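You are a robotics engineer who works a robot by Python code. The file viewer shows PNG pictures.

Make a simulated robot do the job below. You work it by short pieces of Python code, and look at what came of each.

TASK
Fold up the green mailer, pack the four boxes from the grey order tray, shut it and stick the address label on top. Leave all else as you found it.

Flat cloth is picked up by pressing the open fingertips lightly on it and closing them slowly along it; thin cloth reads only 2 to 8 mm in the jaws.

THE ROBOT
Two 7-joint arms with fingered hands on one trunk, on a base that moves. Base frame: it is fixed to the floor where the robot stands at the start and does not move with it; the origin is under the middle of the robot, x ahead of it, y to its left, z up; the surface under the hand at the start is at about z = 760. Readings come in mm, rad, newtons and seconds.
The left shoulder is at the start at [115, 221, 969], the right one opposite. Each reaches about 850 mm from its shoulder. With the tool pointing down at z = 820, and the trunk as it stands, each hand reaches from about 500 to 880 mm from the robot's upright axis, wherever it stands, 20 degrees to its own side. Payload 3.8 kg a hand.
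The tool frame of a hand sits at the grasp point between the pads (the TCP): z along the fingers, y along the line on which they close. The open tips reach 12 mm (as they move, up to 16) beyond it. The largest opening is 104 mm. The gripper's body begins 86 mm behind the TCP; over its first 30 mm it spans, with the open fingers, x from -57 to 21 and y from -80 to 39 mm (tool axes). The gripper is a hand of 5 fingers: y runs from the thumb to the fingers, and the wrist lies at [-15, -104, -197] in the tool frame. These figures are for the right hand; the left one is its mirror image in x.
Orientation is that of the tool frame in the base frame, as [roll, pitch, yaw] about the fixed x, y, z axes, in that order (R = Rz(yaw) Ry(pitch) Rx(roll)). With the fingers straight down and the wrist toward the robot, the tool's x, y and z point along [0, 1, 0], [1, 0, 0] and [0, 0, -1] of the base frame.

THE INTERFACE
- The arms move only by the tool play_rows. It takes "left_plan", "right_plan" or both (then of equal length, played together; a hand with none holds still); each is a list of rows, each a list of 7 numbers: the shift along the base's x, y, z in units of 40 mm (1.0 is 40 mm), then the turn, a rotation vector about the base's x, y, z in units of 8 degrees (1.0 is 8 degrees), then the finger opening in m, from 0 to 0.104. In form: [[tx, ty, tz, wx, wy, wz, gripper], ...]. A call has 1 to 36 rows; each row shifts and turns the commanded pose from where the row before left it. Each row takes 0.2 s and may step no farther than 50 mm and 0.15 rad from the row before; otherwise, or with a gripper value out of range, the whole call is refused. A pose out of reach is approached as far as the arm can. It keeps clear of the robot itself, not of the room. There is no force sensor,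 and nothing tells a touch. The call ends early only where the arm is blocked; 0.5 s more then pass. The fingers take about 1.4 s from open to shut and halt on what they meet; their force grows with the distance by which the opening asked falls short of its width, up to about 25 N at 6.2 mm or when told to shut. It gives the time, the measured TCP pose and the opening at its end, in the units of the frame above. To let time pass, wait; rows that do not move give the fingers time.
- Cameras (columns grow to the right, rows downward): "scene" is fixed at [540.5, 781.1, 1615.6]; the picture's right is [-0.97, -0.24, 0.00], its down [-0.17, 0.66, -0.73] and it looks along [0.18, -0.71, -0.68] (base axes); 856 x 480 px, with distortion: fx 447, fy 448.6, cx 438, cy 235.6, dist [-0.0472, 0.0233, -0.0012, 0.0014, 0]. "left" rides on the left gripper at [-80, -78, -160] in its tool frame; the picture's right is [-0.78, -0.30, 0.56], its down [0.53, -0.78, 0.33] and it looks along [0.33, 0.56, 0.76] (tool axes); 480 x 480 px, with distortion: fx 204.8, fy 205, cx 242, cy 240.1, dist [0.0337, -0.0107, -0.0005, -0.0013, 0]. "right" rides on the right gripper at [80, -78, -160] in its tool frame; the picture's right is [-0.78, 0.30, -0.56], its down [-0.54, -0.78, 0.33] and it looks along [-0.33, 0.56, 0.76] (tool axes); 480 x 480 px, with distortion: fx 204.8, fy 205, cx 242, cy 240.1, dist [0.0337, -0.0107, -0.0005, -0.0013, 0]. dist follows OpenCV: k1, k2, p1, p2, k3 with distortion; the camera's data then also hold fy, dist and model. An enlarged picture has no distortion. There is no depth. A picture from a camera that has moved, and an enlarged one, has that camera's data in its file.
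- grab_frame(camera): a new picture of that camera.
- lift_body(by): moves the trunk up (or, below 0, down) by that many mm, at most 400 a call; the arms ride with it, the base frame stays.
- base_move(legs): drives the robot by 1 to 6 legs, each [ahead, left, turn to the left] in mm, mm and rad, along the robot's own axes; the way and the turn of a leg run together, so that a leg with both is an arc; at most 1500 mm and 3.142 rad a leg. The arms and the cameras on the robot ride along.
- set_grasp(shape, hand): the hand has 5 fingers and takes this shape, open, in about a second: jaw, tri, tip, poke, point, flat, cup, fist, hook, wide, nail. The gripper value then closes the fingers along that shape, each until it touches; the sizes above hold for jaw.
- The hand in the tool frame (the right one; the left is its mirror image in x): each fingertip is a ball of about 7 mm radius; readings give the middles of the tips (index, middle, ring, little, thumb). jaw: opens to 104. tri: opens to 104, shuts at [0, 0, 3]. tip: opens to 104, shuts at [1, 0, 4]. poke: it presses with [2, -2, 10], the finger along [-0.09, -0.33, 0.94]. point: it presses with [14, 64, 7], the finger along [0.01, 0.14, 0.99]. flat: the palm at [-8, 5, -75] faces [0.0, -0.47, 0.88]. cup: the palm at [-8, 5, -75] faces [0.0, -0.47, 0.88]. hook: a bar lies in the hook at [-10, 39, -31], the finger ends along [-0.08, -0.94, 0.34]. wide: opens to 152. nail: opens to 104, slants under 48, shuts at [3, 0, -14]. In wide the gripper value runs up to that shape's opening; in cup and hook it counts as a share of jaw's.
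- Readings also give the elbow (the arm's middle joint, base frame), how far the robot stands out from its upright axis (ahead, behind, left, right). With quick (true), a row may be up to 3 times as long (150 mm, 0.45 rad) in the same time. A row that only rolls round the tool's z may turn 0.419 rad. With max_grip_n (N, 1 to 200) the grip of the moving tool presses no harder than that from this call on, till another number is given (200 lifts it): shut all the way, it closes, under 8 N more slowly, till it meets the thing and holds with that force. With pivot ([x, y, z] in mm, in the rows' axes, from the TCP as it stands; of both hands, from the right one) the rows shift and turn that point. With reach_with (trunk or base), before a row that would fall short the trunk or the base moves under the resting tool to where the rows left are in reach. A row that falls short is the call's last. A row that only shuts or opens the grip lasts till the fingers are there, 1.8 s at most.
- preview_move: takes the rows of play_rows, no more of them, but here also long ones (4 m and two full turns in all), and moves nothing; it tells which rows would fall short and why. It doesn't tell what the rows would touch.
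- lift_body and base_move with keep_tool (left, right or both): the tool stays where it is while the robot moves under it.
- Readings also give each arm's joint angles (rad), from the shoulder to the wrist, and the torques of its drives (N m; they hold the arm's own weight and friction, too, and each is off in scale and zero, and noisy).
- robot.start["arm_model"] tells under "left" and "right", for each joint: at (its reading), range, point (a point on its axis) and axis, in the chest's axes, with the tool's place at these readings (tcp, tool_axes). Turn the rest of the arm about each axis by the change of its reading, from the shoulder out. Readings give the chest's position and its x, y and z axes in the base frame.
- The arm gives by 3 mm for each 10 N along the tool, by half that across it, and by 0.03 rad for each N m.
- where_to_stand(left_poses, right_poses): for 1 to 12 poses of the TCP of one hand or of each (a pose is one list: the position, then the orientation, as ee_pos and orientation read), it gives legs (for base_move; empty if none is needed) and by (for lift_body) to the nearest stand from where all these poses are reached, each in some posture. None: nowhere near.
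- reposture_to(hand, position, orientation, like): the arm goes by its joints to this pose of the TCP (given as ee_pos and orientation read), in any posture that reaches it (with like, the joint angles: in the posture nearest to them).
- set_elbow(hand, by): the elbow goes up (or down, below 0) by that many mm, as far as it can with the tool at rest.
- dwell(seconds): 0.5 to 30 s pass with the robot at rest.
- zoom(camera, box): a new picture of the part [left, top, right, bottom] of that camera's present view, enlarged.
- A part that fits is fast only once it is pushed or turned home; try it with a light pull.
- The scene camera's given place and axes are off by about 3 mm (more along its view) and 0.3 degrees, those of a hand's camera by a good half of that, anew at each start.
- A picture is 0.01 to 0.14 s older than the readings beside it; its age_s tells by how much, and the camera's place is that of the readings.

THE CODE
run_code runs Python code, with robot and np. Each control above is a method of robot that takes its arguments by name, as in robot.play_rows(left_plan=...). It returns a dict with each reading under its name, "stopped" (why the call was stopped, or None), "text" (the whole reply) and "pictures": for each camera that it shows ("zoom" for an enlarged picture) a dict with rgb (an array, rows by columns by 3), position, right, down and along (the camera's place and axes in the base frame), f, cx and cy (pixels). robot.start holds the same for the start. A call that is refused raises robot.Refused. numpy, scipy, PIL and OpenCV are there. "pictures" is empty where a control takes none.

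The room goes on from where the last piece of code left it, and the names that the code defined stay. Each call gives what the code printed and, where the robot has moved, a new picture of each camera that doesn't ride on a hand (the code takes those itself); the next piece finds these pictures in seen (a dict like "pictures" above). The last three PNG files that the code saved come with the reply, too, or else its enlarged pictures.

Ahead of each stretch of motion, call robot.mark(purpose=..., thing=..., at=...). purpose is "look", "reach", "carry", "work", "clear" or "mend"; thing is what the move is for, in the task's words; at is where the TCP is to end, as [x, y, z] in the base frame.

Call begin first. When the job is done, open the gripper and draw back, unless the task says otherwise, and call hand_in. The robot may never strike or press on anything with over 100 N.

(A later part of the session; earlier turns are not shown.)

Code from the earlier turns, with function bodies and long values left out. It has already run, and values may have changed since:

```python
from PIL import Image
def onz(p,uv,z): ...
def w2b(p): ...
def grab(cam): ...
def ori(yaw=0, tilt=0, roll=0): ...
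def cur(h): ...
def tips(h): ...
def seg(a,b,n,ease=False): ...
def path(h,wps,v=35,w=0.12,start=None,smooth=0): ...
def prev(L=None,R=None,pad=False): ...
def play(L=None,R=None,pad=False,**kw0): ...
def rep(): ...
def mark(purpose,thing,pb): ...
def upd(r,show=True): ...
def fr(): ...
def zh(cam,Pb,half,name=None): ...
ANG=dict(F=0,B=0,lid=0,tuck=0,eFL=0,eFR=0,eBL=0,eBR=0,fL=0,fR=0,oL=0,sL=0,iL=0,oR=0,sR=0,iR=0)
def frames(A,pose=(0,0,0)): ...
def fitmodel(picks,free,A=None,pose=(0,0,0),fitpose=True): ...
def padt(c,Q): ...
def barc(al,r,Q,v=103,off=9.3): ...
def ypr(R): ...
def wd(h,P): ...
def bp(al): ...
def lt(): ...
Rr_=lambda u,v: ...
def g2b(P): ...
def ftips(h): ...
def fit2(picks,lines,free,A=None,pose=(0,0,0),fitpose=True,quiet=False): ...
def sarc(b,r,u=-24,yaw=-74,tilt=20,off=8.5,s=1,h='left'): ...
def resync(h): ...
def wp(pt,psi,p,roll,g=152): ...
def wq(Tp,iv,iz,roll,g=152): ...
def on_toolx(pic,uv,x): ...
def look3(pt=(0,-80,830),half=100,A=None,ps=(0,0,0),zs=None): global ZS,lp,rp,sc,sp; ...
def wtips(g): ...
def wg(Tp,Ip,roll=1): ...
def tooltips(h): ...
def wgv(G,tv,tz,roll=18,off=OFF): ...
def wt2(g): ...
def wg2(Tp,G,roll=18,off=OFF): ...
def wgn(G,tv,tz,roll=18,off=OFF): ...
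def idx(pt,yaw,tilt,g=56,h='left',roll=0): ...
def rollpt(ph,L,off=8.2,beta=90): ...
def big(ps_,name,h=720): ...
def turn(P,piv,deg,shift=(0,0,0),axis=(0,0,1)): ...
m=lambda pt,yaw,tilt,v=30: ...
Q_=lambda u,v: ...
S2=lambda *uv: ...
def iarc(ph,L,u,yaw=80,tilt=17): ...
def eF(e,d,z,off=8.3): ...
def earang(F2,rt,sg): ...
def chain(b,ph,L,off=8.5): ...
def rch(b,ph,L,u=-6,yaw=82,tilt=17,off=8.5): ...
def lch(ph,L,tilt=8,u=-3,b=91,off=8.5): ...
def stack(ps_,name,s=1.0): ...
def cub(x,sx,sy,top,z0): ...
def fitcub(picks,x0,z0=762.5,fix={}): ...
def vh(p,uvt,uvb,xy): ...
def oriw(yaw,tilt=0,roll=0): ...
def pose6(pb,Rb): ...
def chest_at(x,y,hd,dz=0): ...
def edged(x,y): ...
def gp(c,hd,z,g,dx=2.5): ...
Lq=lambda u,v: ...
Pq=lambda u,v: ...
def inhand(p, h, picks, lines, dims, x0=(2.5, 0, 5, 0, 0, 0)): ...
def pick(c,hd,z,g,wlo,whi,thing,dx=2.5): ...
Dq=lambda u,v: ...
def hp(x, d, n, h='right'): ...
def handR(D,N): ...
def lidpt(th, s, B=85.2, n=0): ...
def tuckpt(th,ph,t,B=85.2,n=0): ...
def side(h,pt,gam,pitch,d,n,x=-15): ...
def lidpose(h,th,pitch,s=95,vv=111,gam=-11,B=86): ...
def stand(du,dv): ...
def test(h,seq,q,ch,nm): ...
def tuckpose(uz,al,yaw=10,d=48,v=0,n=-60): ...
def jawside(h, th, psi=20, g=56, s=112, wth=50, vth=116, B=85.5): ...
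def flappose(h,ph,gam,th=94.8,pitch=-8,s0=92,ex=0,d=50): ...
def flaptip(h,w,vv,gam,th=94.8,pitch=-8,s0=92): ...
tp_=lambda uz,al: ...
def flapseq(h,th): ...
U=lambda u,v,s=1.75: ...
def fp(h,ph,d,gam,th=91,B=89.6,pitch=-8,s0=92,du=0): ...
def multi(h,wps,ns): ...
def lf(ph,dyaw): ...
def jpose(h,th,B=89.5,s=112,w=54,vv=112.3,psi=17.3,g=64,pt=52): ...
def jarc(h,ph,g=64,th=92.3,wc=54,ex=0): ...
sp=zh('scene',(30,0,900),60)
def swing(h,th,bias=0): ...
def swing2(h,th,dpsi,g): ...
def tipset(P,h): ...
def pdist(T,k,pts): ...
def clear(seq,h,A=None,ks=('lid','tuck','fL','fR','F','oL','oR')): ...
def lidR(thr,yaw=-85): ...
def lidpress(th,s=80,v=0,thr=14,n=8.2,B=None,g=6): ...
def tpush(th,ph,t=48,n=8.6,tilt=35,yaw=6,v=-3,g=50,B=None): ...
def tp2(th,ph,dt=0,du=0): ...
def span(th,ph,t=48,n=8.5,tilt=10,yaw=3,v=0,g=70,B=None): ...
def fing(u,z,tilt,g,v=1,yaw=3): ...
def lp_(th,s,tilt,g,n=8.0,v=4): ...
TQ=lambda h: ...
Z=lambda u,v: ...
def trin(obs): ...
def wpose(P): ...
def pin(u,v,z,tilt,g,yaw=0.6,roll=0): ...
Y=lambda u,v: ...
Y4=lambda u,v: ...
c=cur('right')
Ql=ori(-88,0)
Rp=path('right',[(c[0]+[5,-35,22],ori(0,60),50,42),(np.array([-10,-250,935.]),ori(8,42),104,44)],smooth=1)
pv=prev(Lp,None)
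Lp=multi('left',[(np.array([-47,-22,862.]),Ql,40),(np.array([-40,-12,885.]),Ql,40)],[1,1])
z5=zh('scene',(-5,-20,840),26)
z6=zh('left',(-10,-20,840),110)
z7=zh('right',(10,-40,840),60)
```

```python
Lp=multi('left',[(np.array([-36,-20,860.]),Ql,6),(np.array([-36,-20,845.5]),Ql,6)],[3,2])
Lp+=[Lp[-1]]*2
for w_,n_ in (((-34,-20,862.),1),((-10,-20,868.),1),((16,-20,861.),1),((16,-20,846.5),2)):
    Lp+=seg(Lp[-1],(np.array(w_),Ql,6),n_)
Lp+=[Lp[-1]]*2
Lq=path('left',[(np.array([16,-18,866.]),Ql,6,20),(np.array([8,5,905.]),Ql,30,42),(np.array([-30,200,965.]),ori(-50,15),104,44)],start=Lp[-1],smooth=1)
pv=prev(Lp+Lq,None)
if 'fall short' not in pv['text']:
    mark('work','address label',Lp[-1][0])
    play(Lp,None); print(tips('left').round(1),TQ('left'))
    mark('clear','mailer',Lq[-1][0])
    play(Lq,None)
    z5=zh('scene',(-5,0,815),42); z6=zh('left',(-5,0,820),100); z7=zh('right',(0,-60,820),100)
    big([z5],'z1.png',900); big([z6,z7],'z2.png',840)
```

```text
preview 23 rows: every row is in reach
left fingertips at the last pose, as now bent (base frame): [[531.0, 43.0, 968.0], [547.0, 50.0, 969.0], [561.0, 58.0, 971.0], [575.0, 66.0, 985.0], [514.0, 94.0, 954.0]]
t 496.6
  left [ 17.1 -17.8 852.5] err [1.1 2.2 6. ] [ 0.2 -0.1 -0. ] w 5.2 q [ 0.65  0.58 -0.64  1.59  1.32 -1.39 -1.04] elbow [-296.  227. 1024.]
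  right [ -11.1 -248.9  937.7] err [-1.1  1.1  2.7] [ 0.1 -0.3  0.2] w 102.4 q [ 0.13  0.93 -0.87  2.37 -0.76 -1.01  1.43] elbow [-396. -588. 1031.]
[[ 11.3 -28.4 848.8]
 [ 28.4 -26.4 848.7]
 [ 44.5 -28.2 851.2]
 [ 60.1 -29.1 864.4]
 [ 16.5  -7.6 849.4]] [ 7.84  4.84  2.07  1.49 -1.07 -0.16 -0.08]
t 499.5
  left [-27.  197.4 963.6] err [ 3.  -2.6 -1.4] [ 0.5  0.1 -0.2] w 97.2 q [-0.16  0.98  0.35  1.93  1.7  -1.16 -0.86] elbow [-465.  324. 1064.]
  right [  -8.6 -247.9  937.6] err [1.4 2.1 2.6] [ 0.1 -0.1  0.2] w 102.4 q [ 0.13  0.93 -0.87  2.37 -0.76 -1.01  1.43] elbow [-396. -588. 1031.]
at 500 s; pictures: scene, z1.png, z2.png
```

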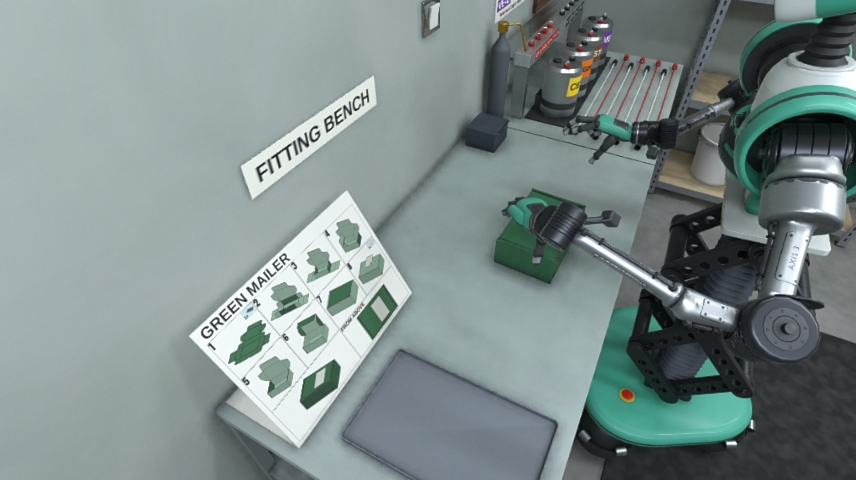

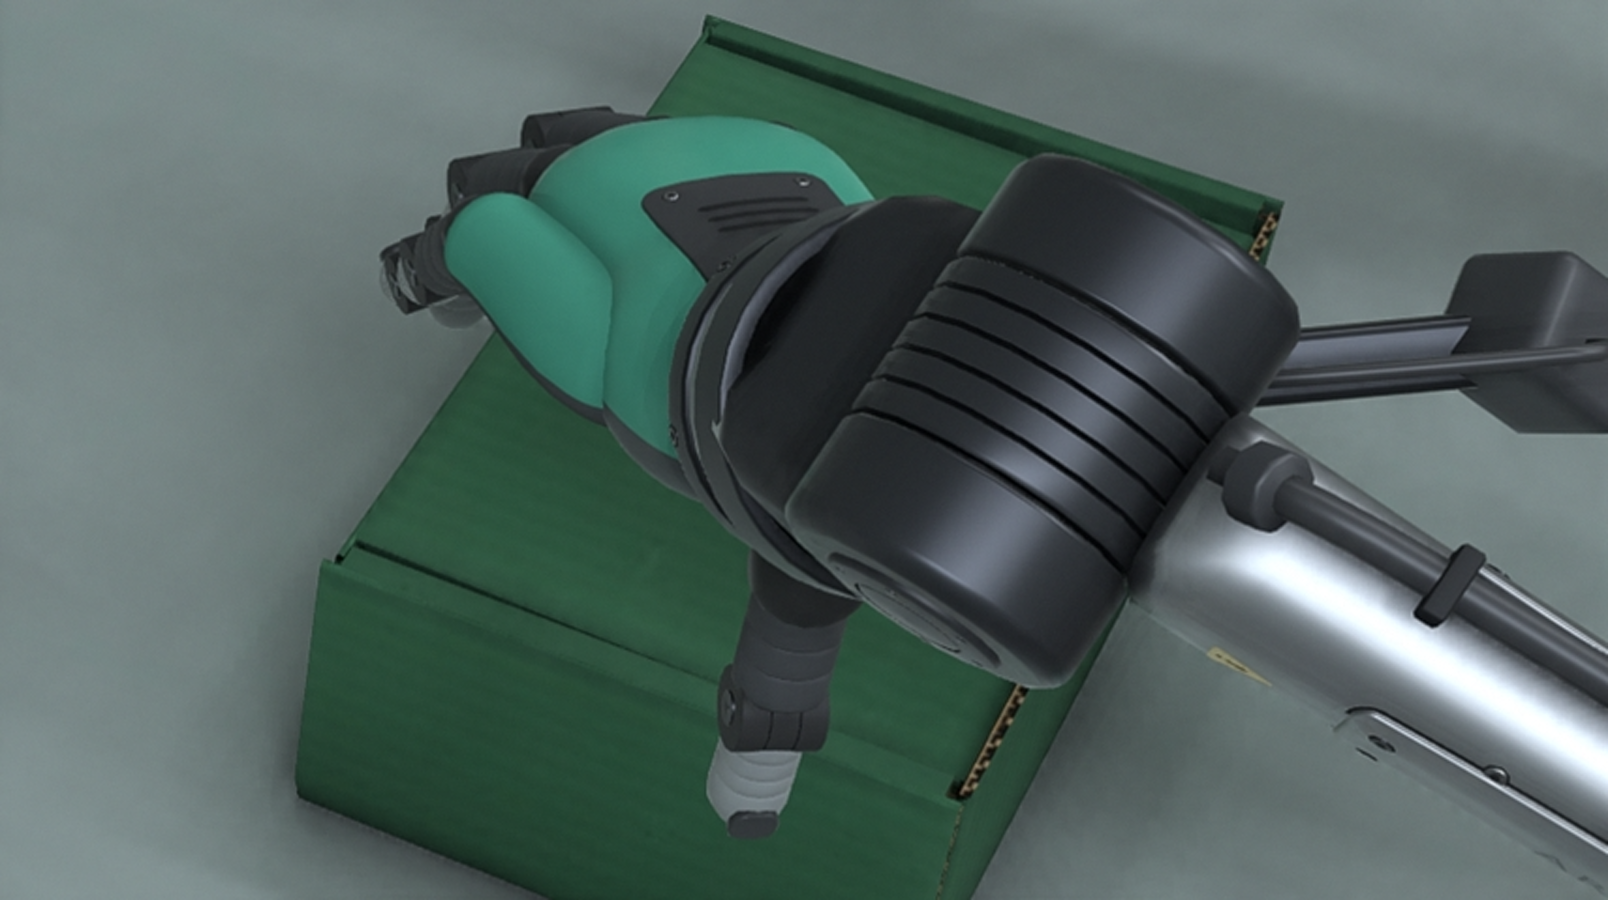

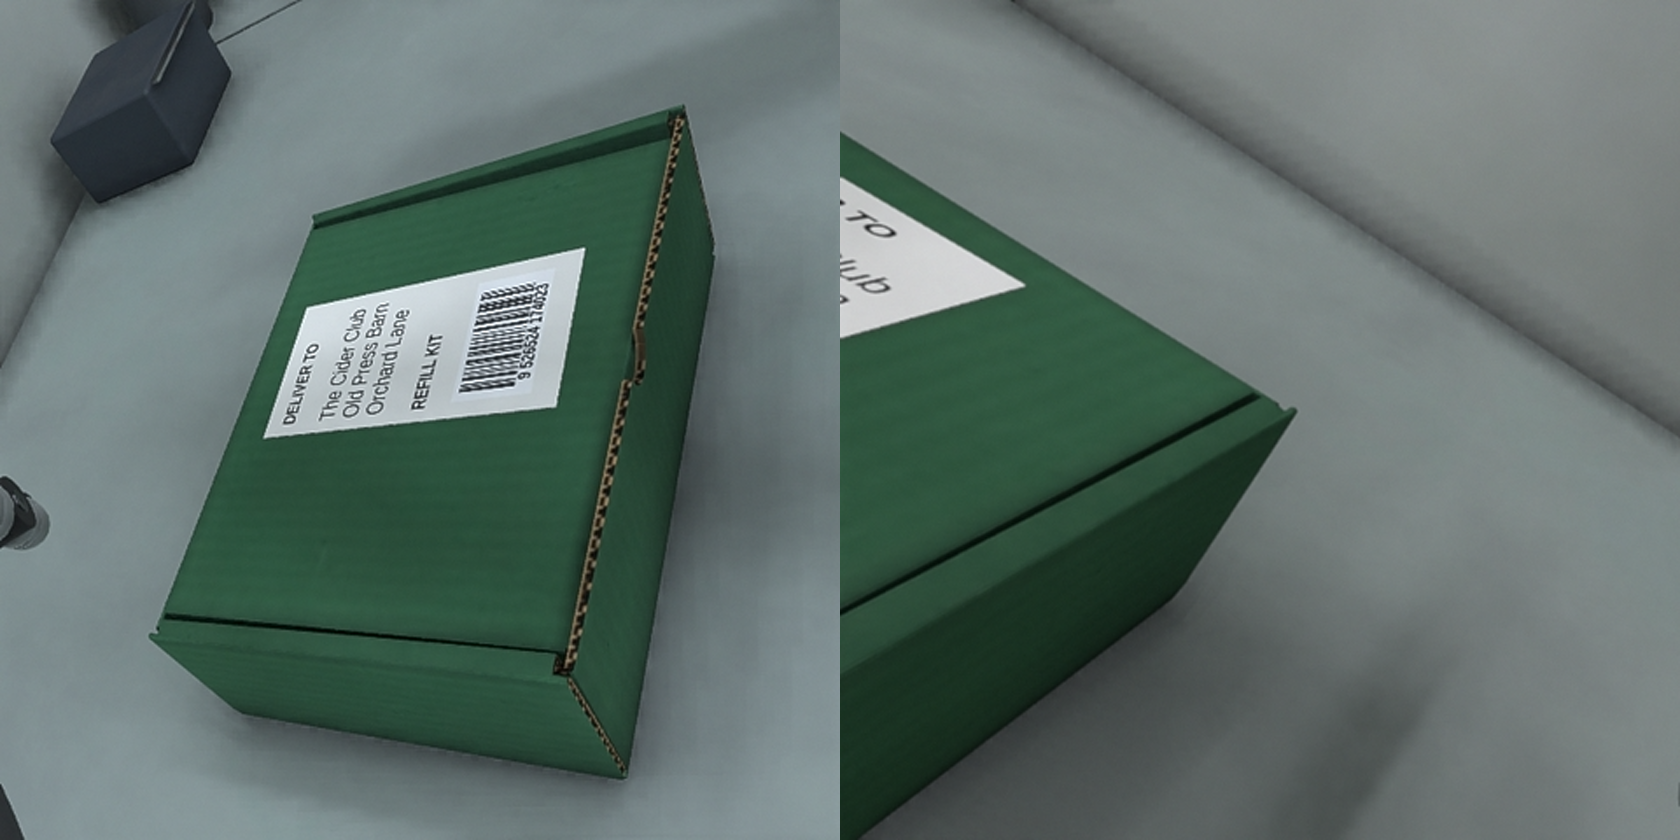

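```python
r=robot.dwell(seconds=4); upd(r,show=False)
z8=zh('left',(-5,0,820),100)
C={k:w2b(onz(z8,U(*uv),z)) for k,(uv,z) in dict(farL=((263,438),841),farR=((308,307),841),nearR=((585,247),839),nearL=((556,407),839),BL=((149,635),841.7),BR=((313,215),841.7),FR=((685,104),841.7),FL=((571,678),841.7)).items()}
lab=np.mean([C[k] for k in ('farL','farR','nearR','nearL')],0); box=np.mean([C[k] for k in ('BL','BR','FR','FL')],0)
print('label-box',(lab-box).round(1),{k:v.round(0).tolist() for k,v in C.items()})
s0=np.asarray(robot.start['pictures']['scene']['rgb']); s1=np.asarray(grab('scene')['rgb'])
Image.fromarray(np.vstack([s0,s1])).resize((1284,1440),Image.BICUBIC).save('z1.png'); big([z6,z8],'z2.png',840); rep()
```

```text
label-box [  2.1 -18.3  -1.7] {'farL': [54.0, 18.0, 841.0], 'farR': [55.0, -58.0, 841.0], 'nearR': [-59.0, -60.0, 839.0], 'nearL': [-61.0, 16.0, 839.0], 'BL': [74.0, 118.0, 842.0], 'BR': [72.0, -125.0, 842.0], 'FR': [-84.0, -123.0, 842.0], 'FL': [-82.0, 119.0, 842.0]}
t 505.7
  left [-27.5 198.9 963.7] err [ 2.5 -1.1 -1.3] [ 0.5  0.1 -0.2] w 97.3 q [-0.16  0.98  0.36  1.93  1.7  -1.17 -0.86] elbow [-468.  325. 1062.]
  right [  -8.7 -247.8  937.6] err [1.3 2.2 2.6] [ 0.1 -0.1  0.2] w 102.4 q [ 0.13  0.93 -0.87  2.37 -0.76 -1.01  1.43] elbow [-396. -588. 1031.]
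at 506 s; pictures: scene, z1.png, z2.png
```

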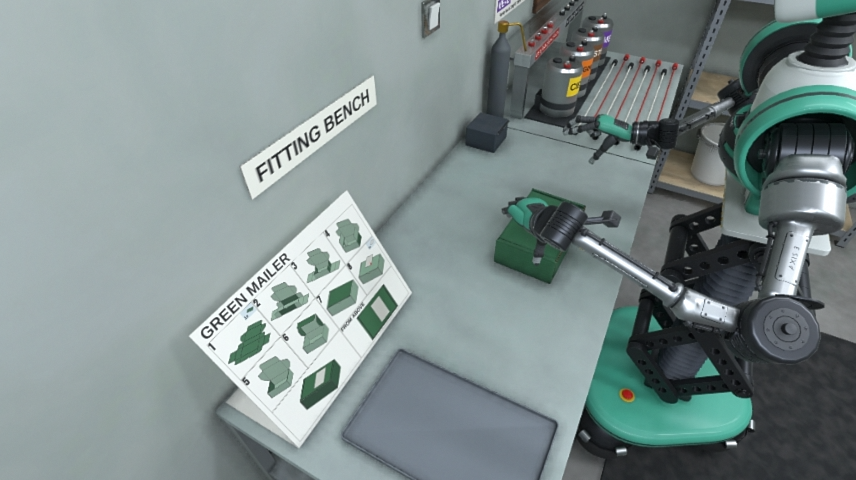

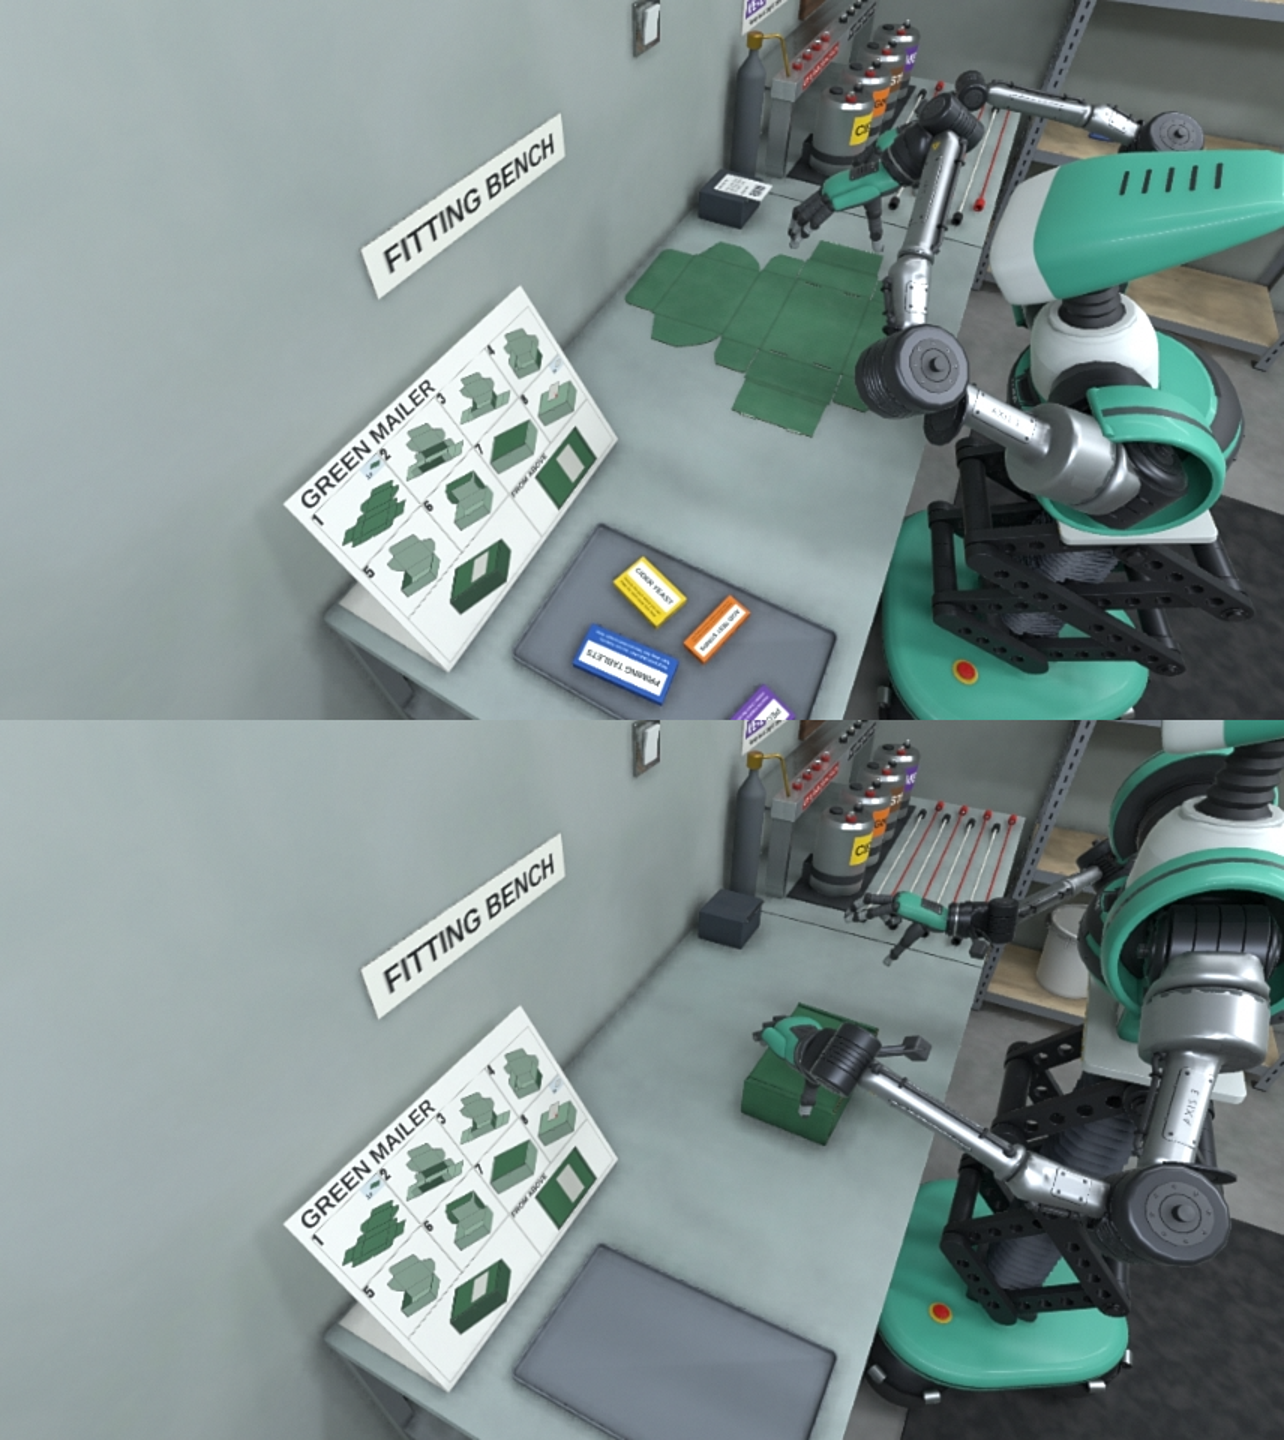

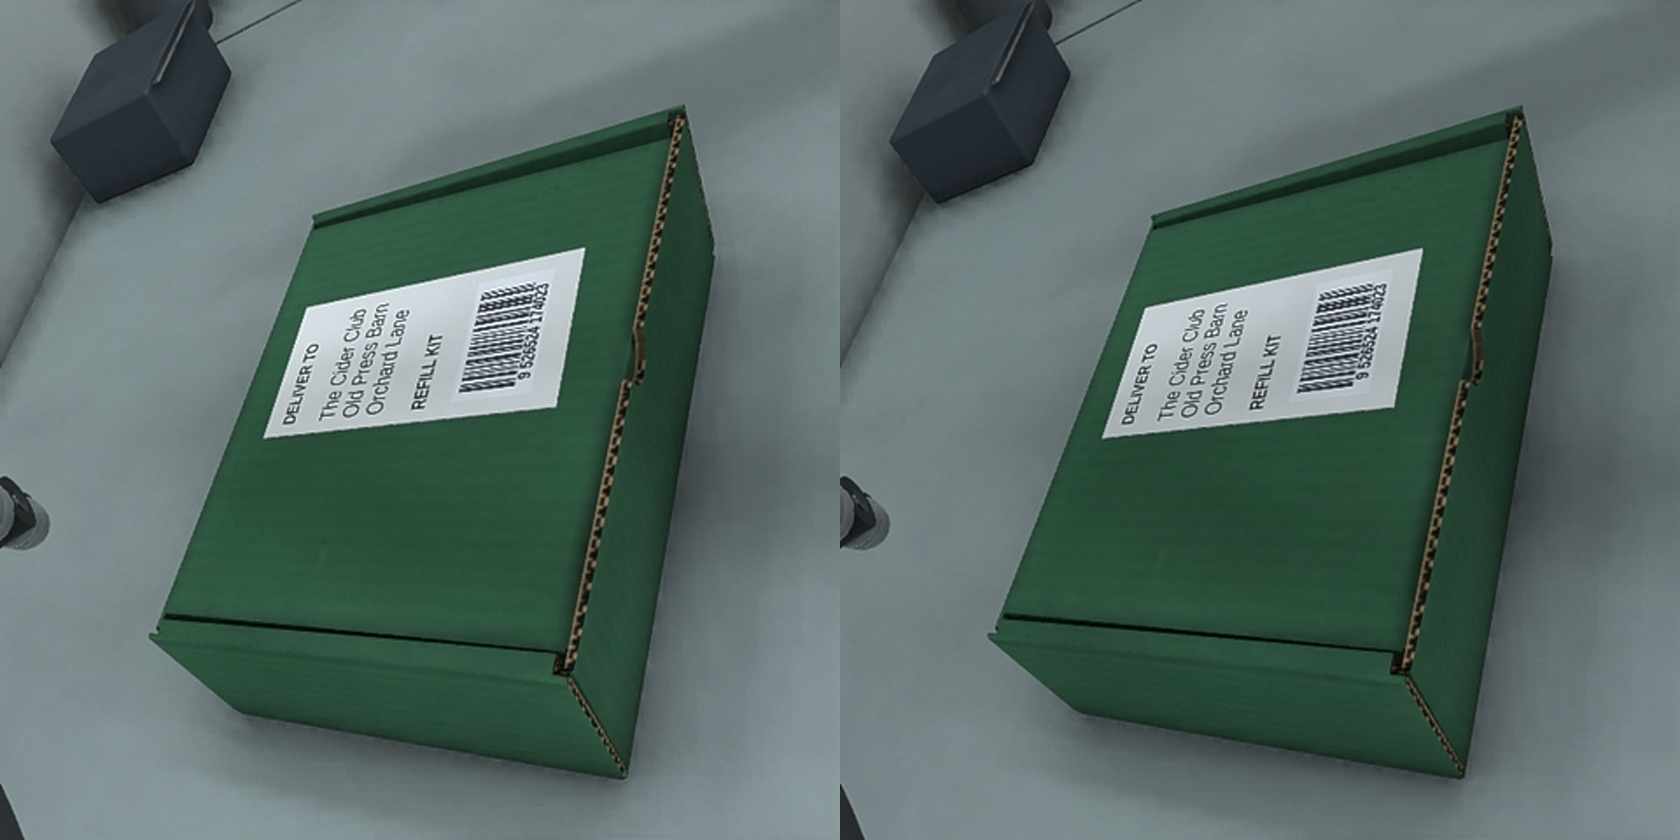

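Request:
hand_in()

```text
Handed in.
```

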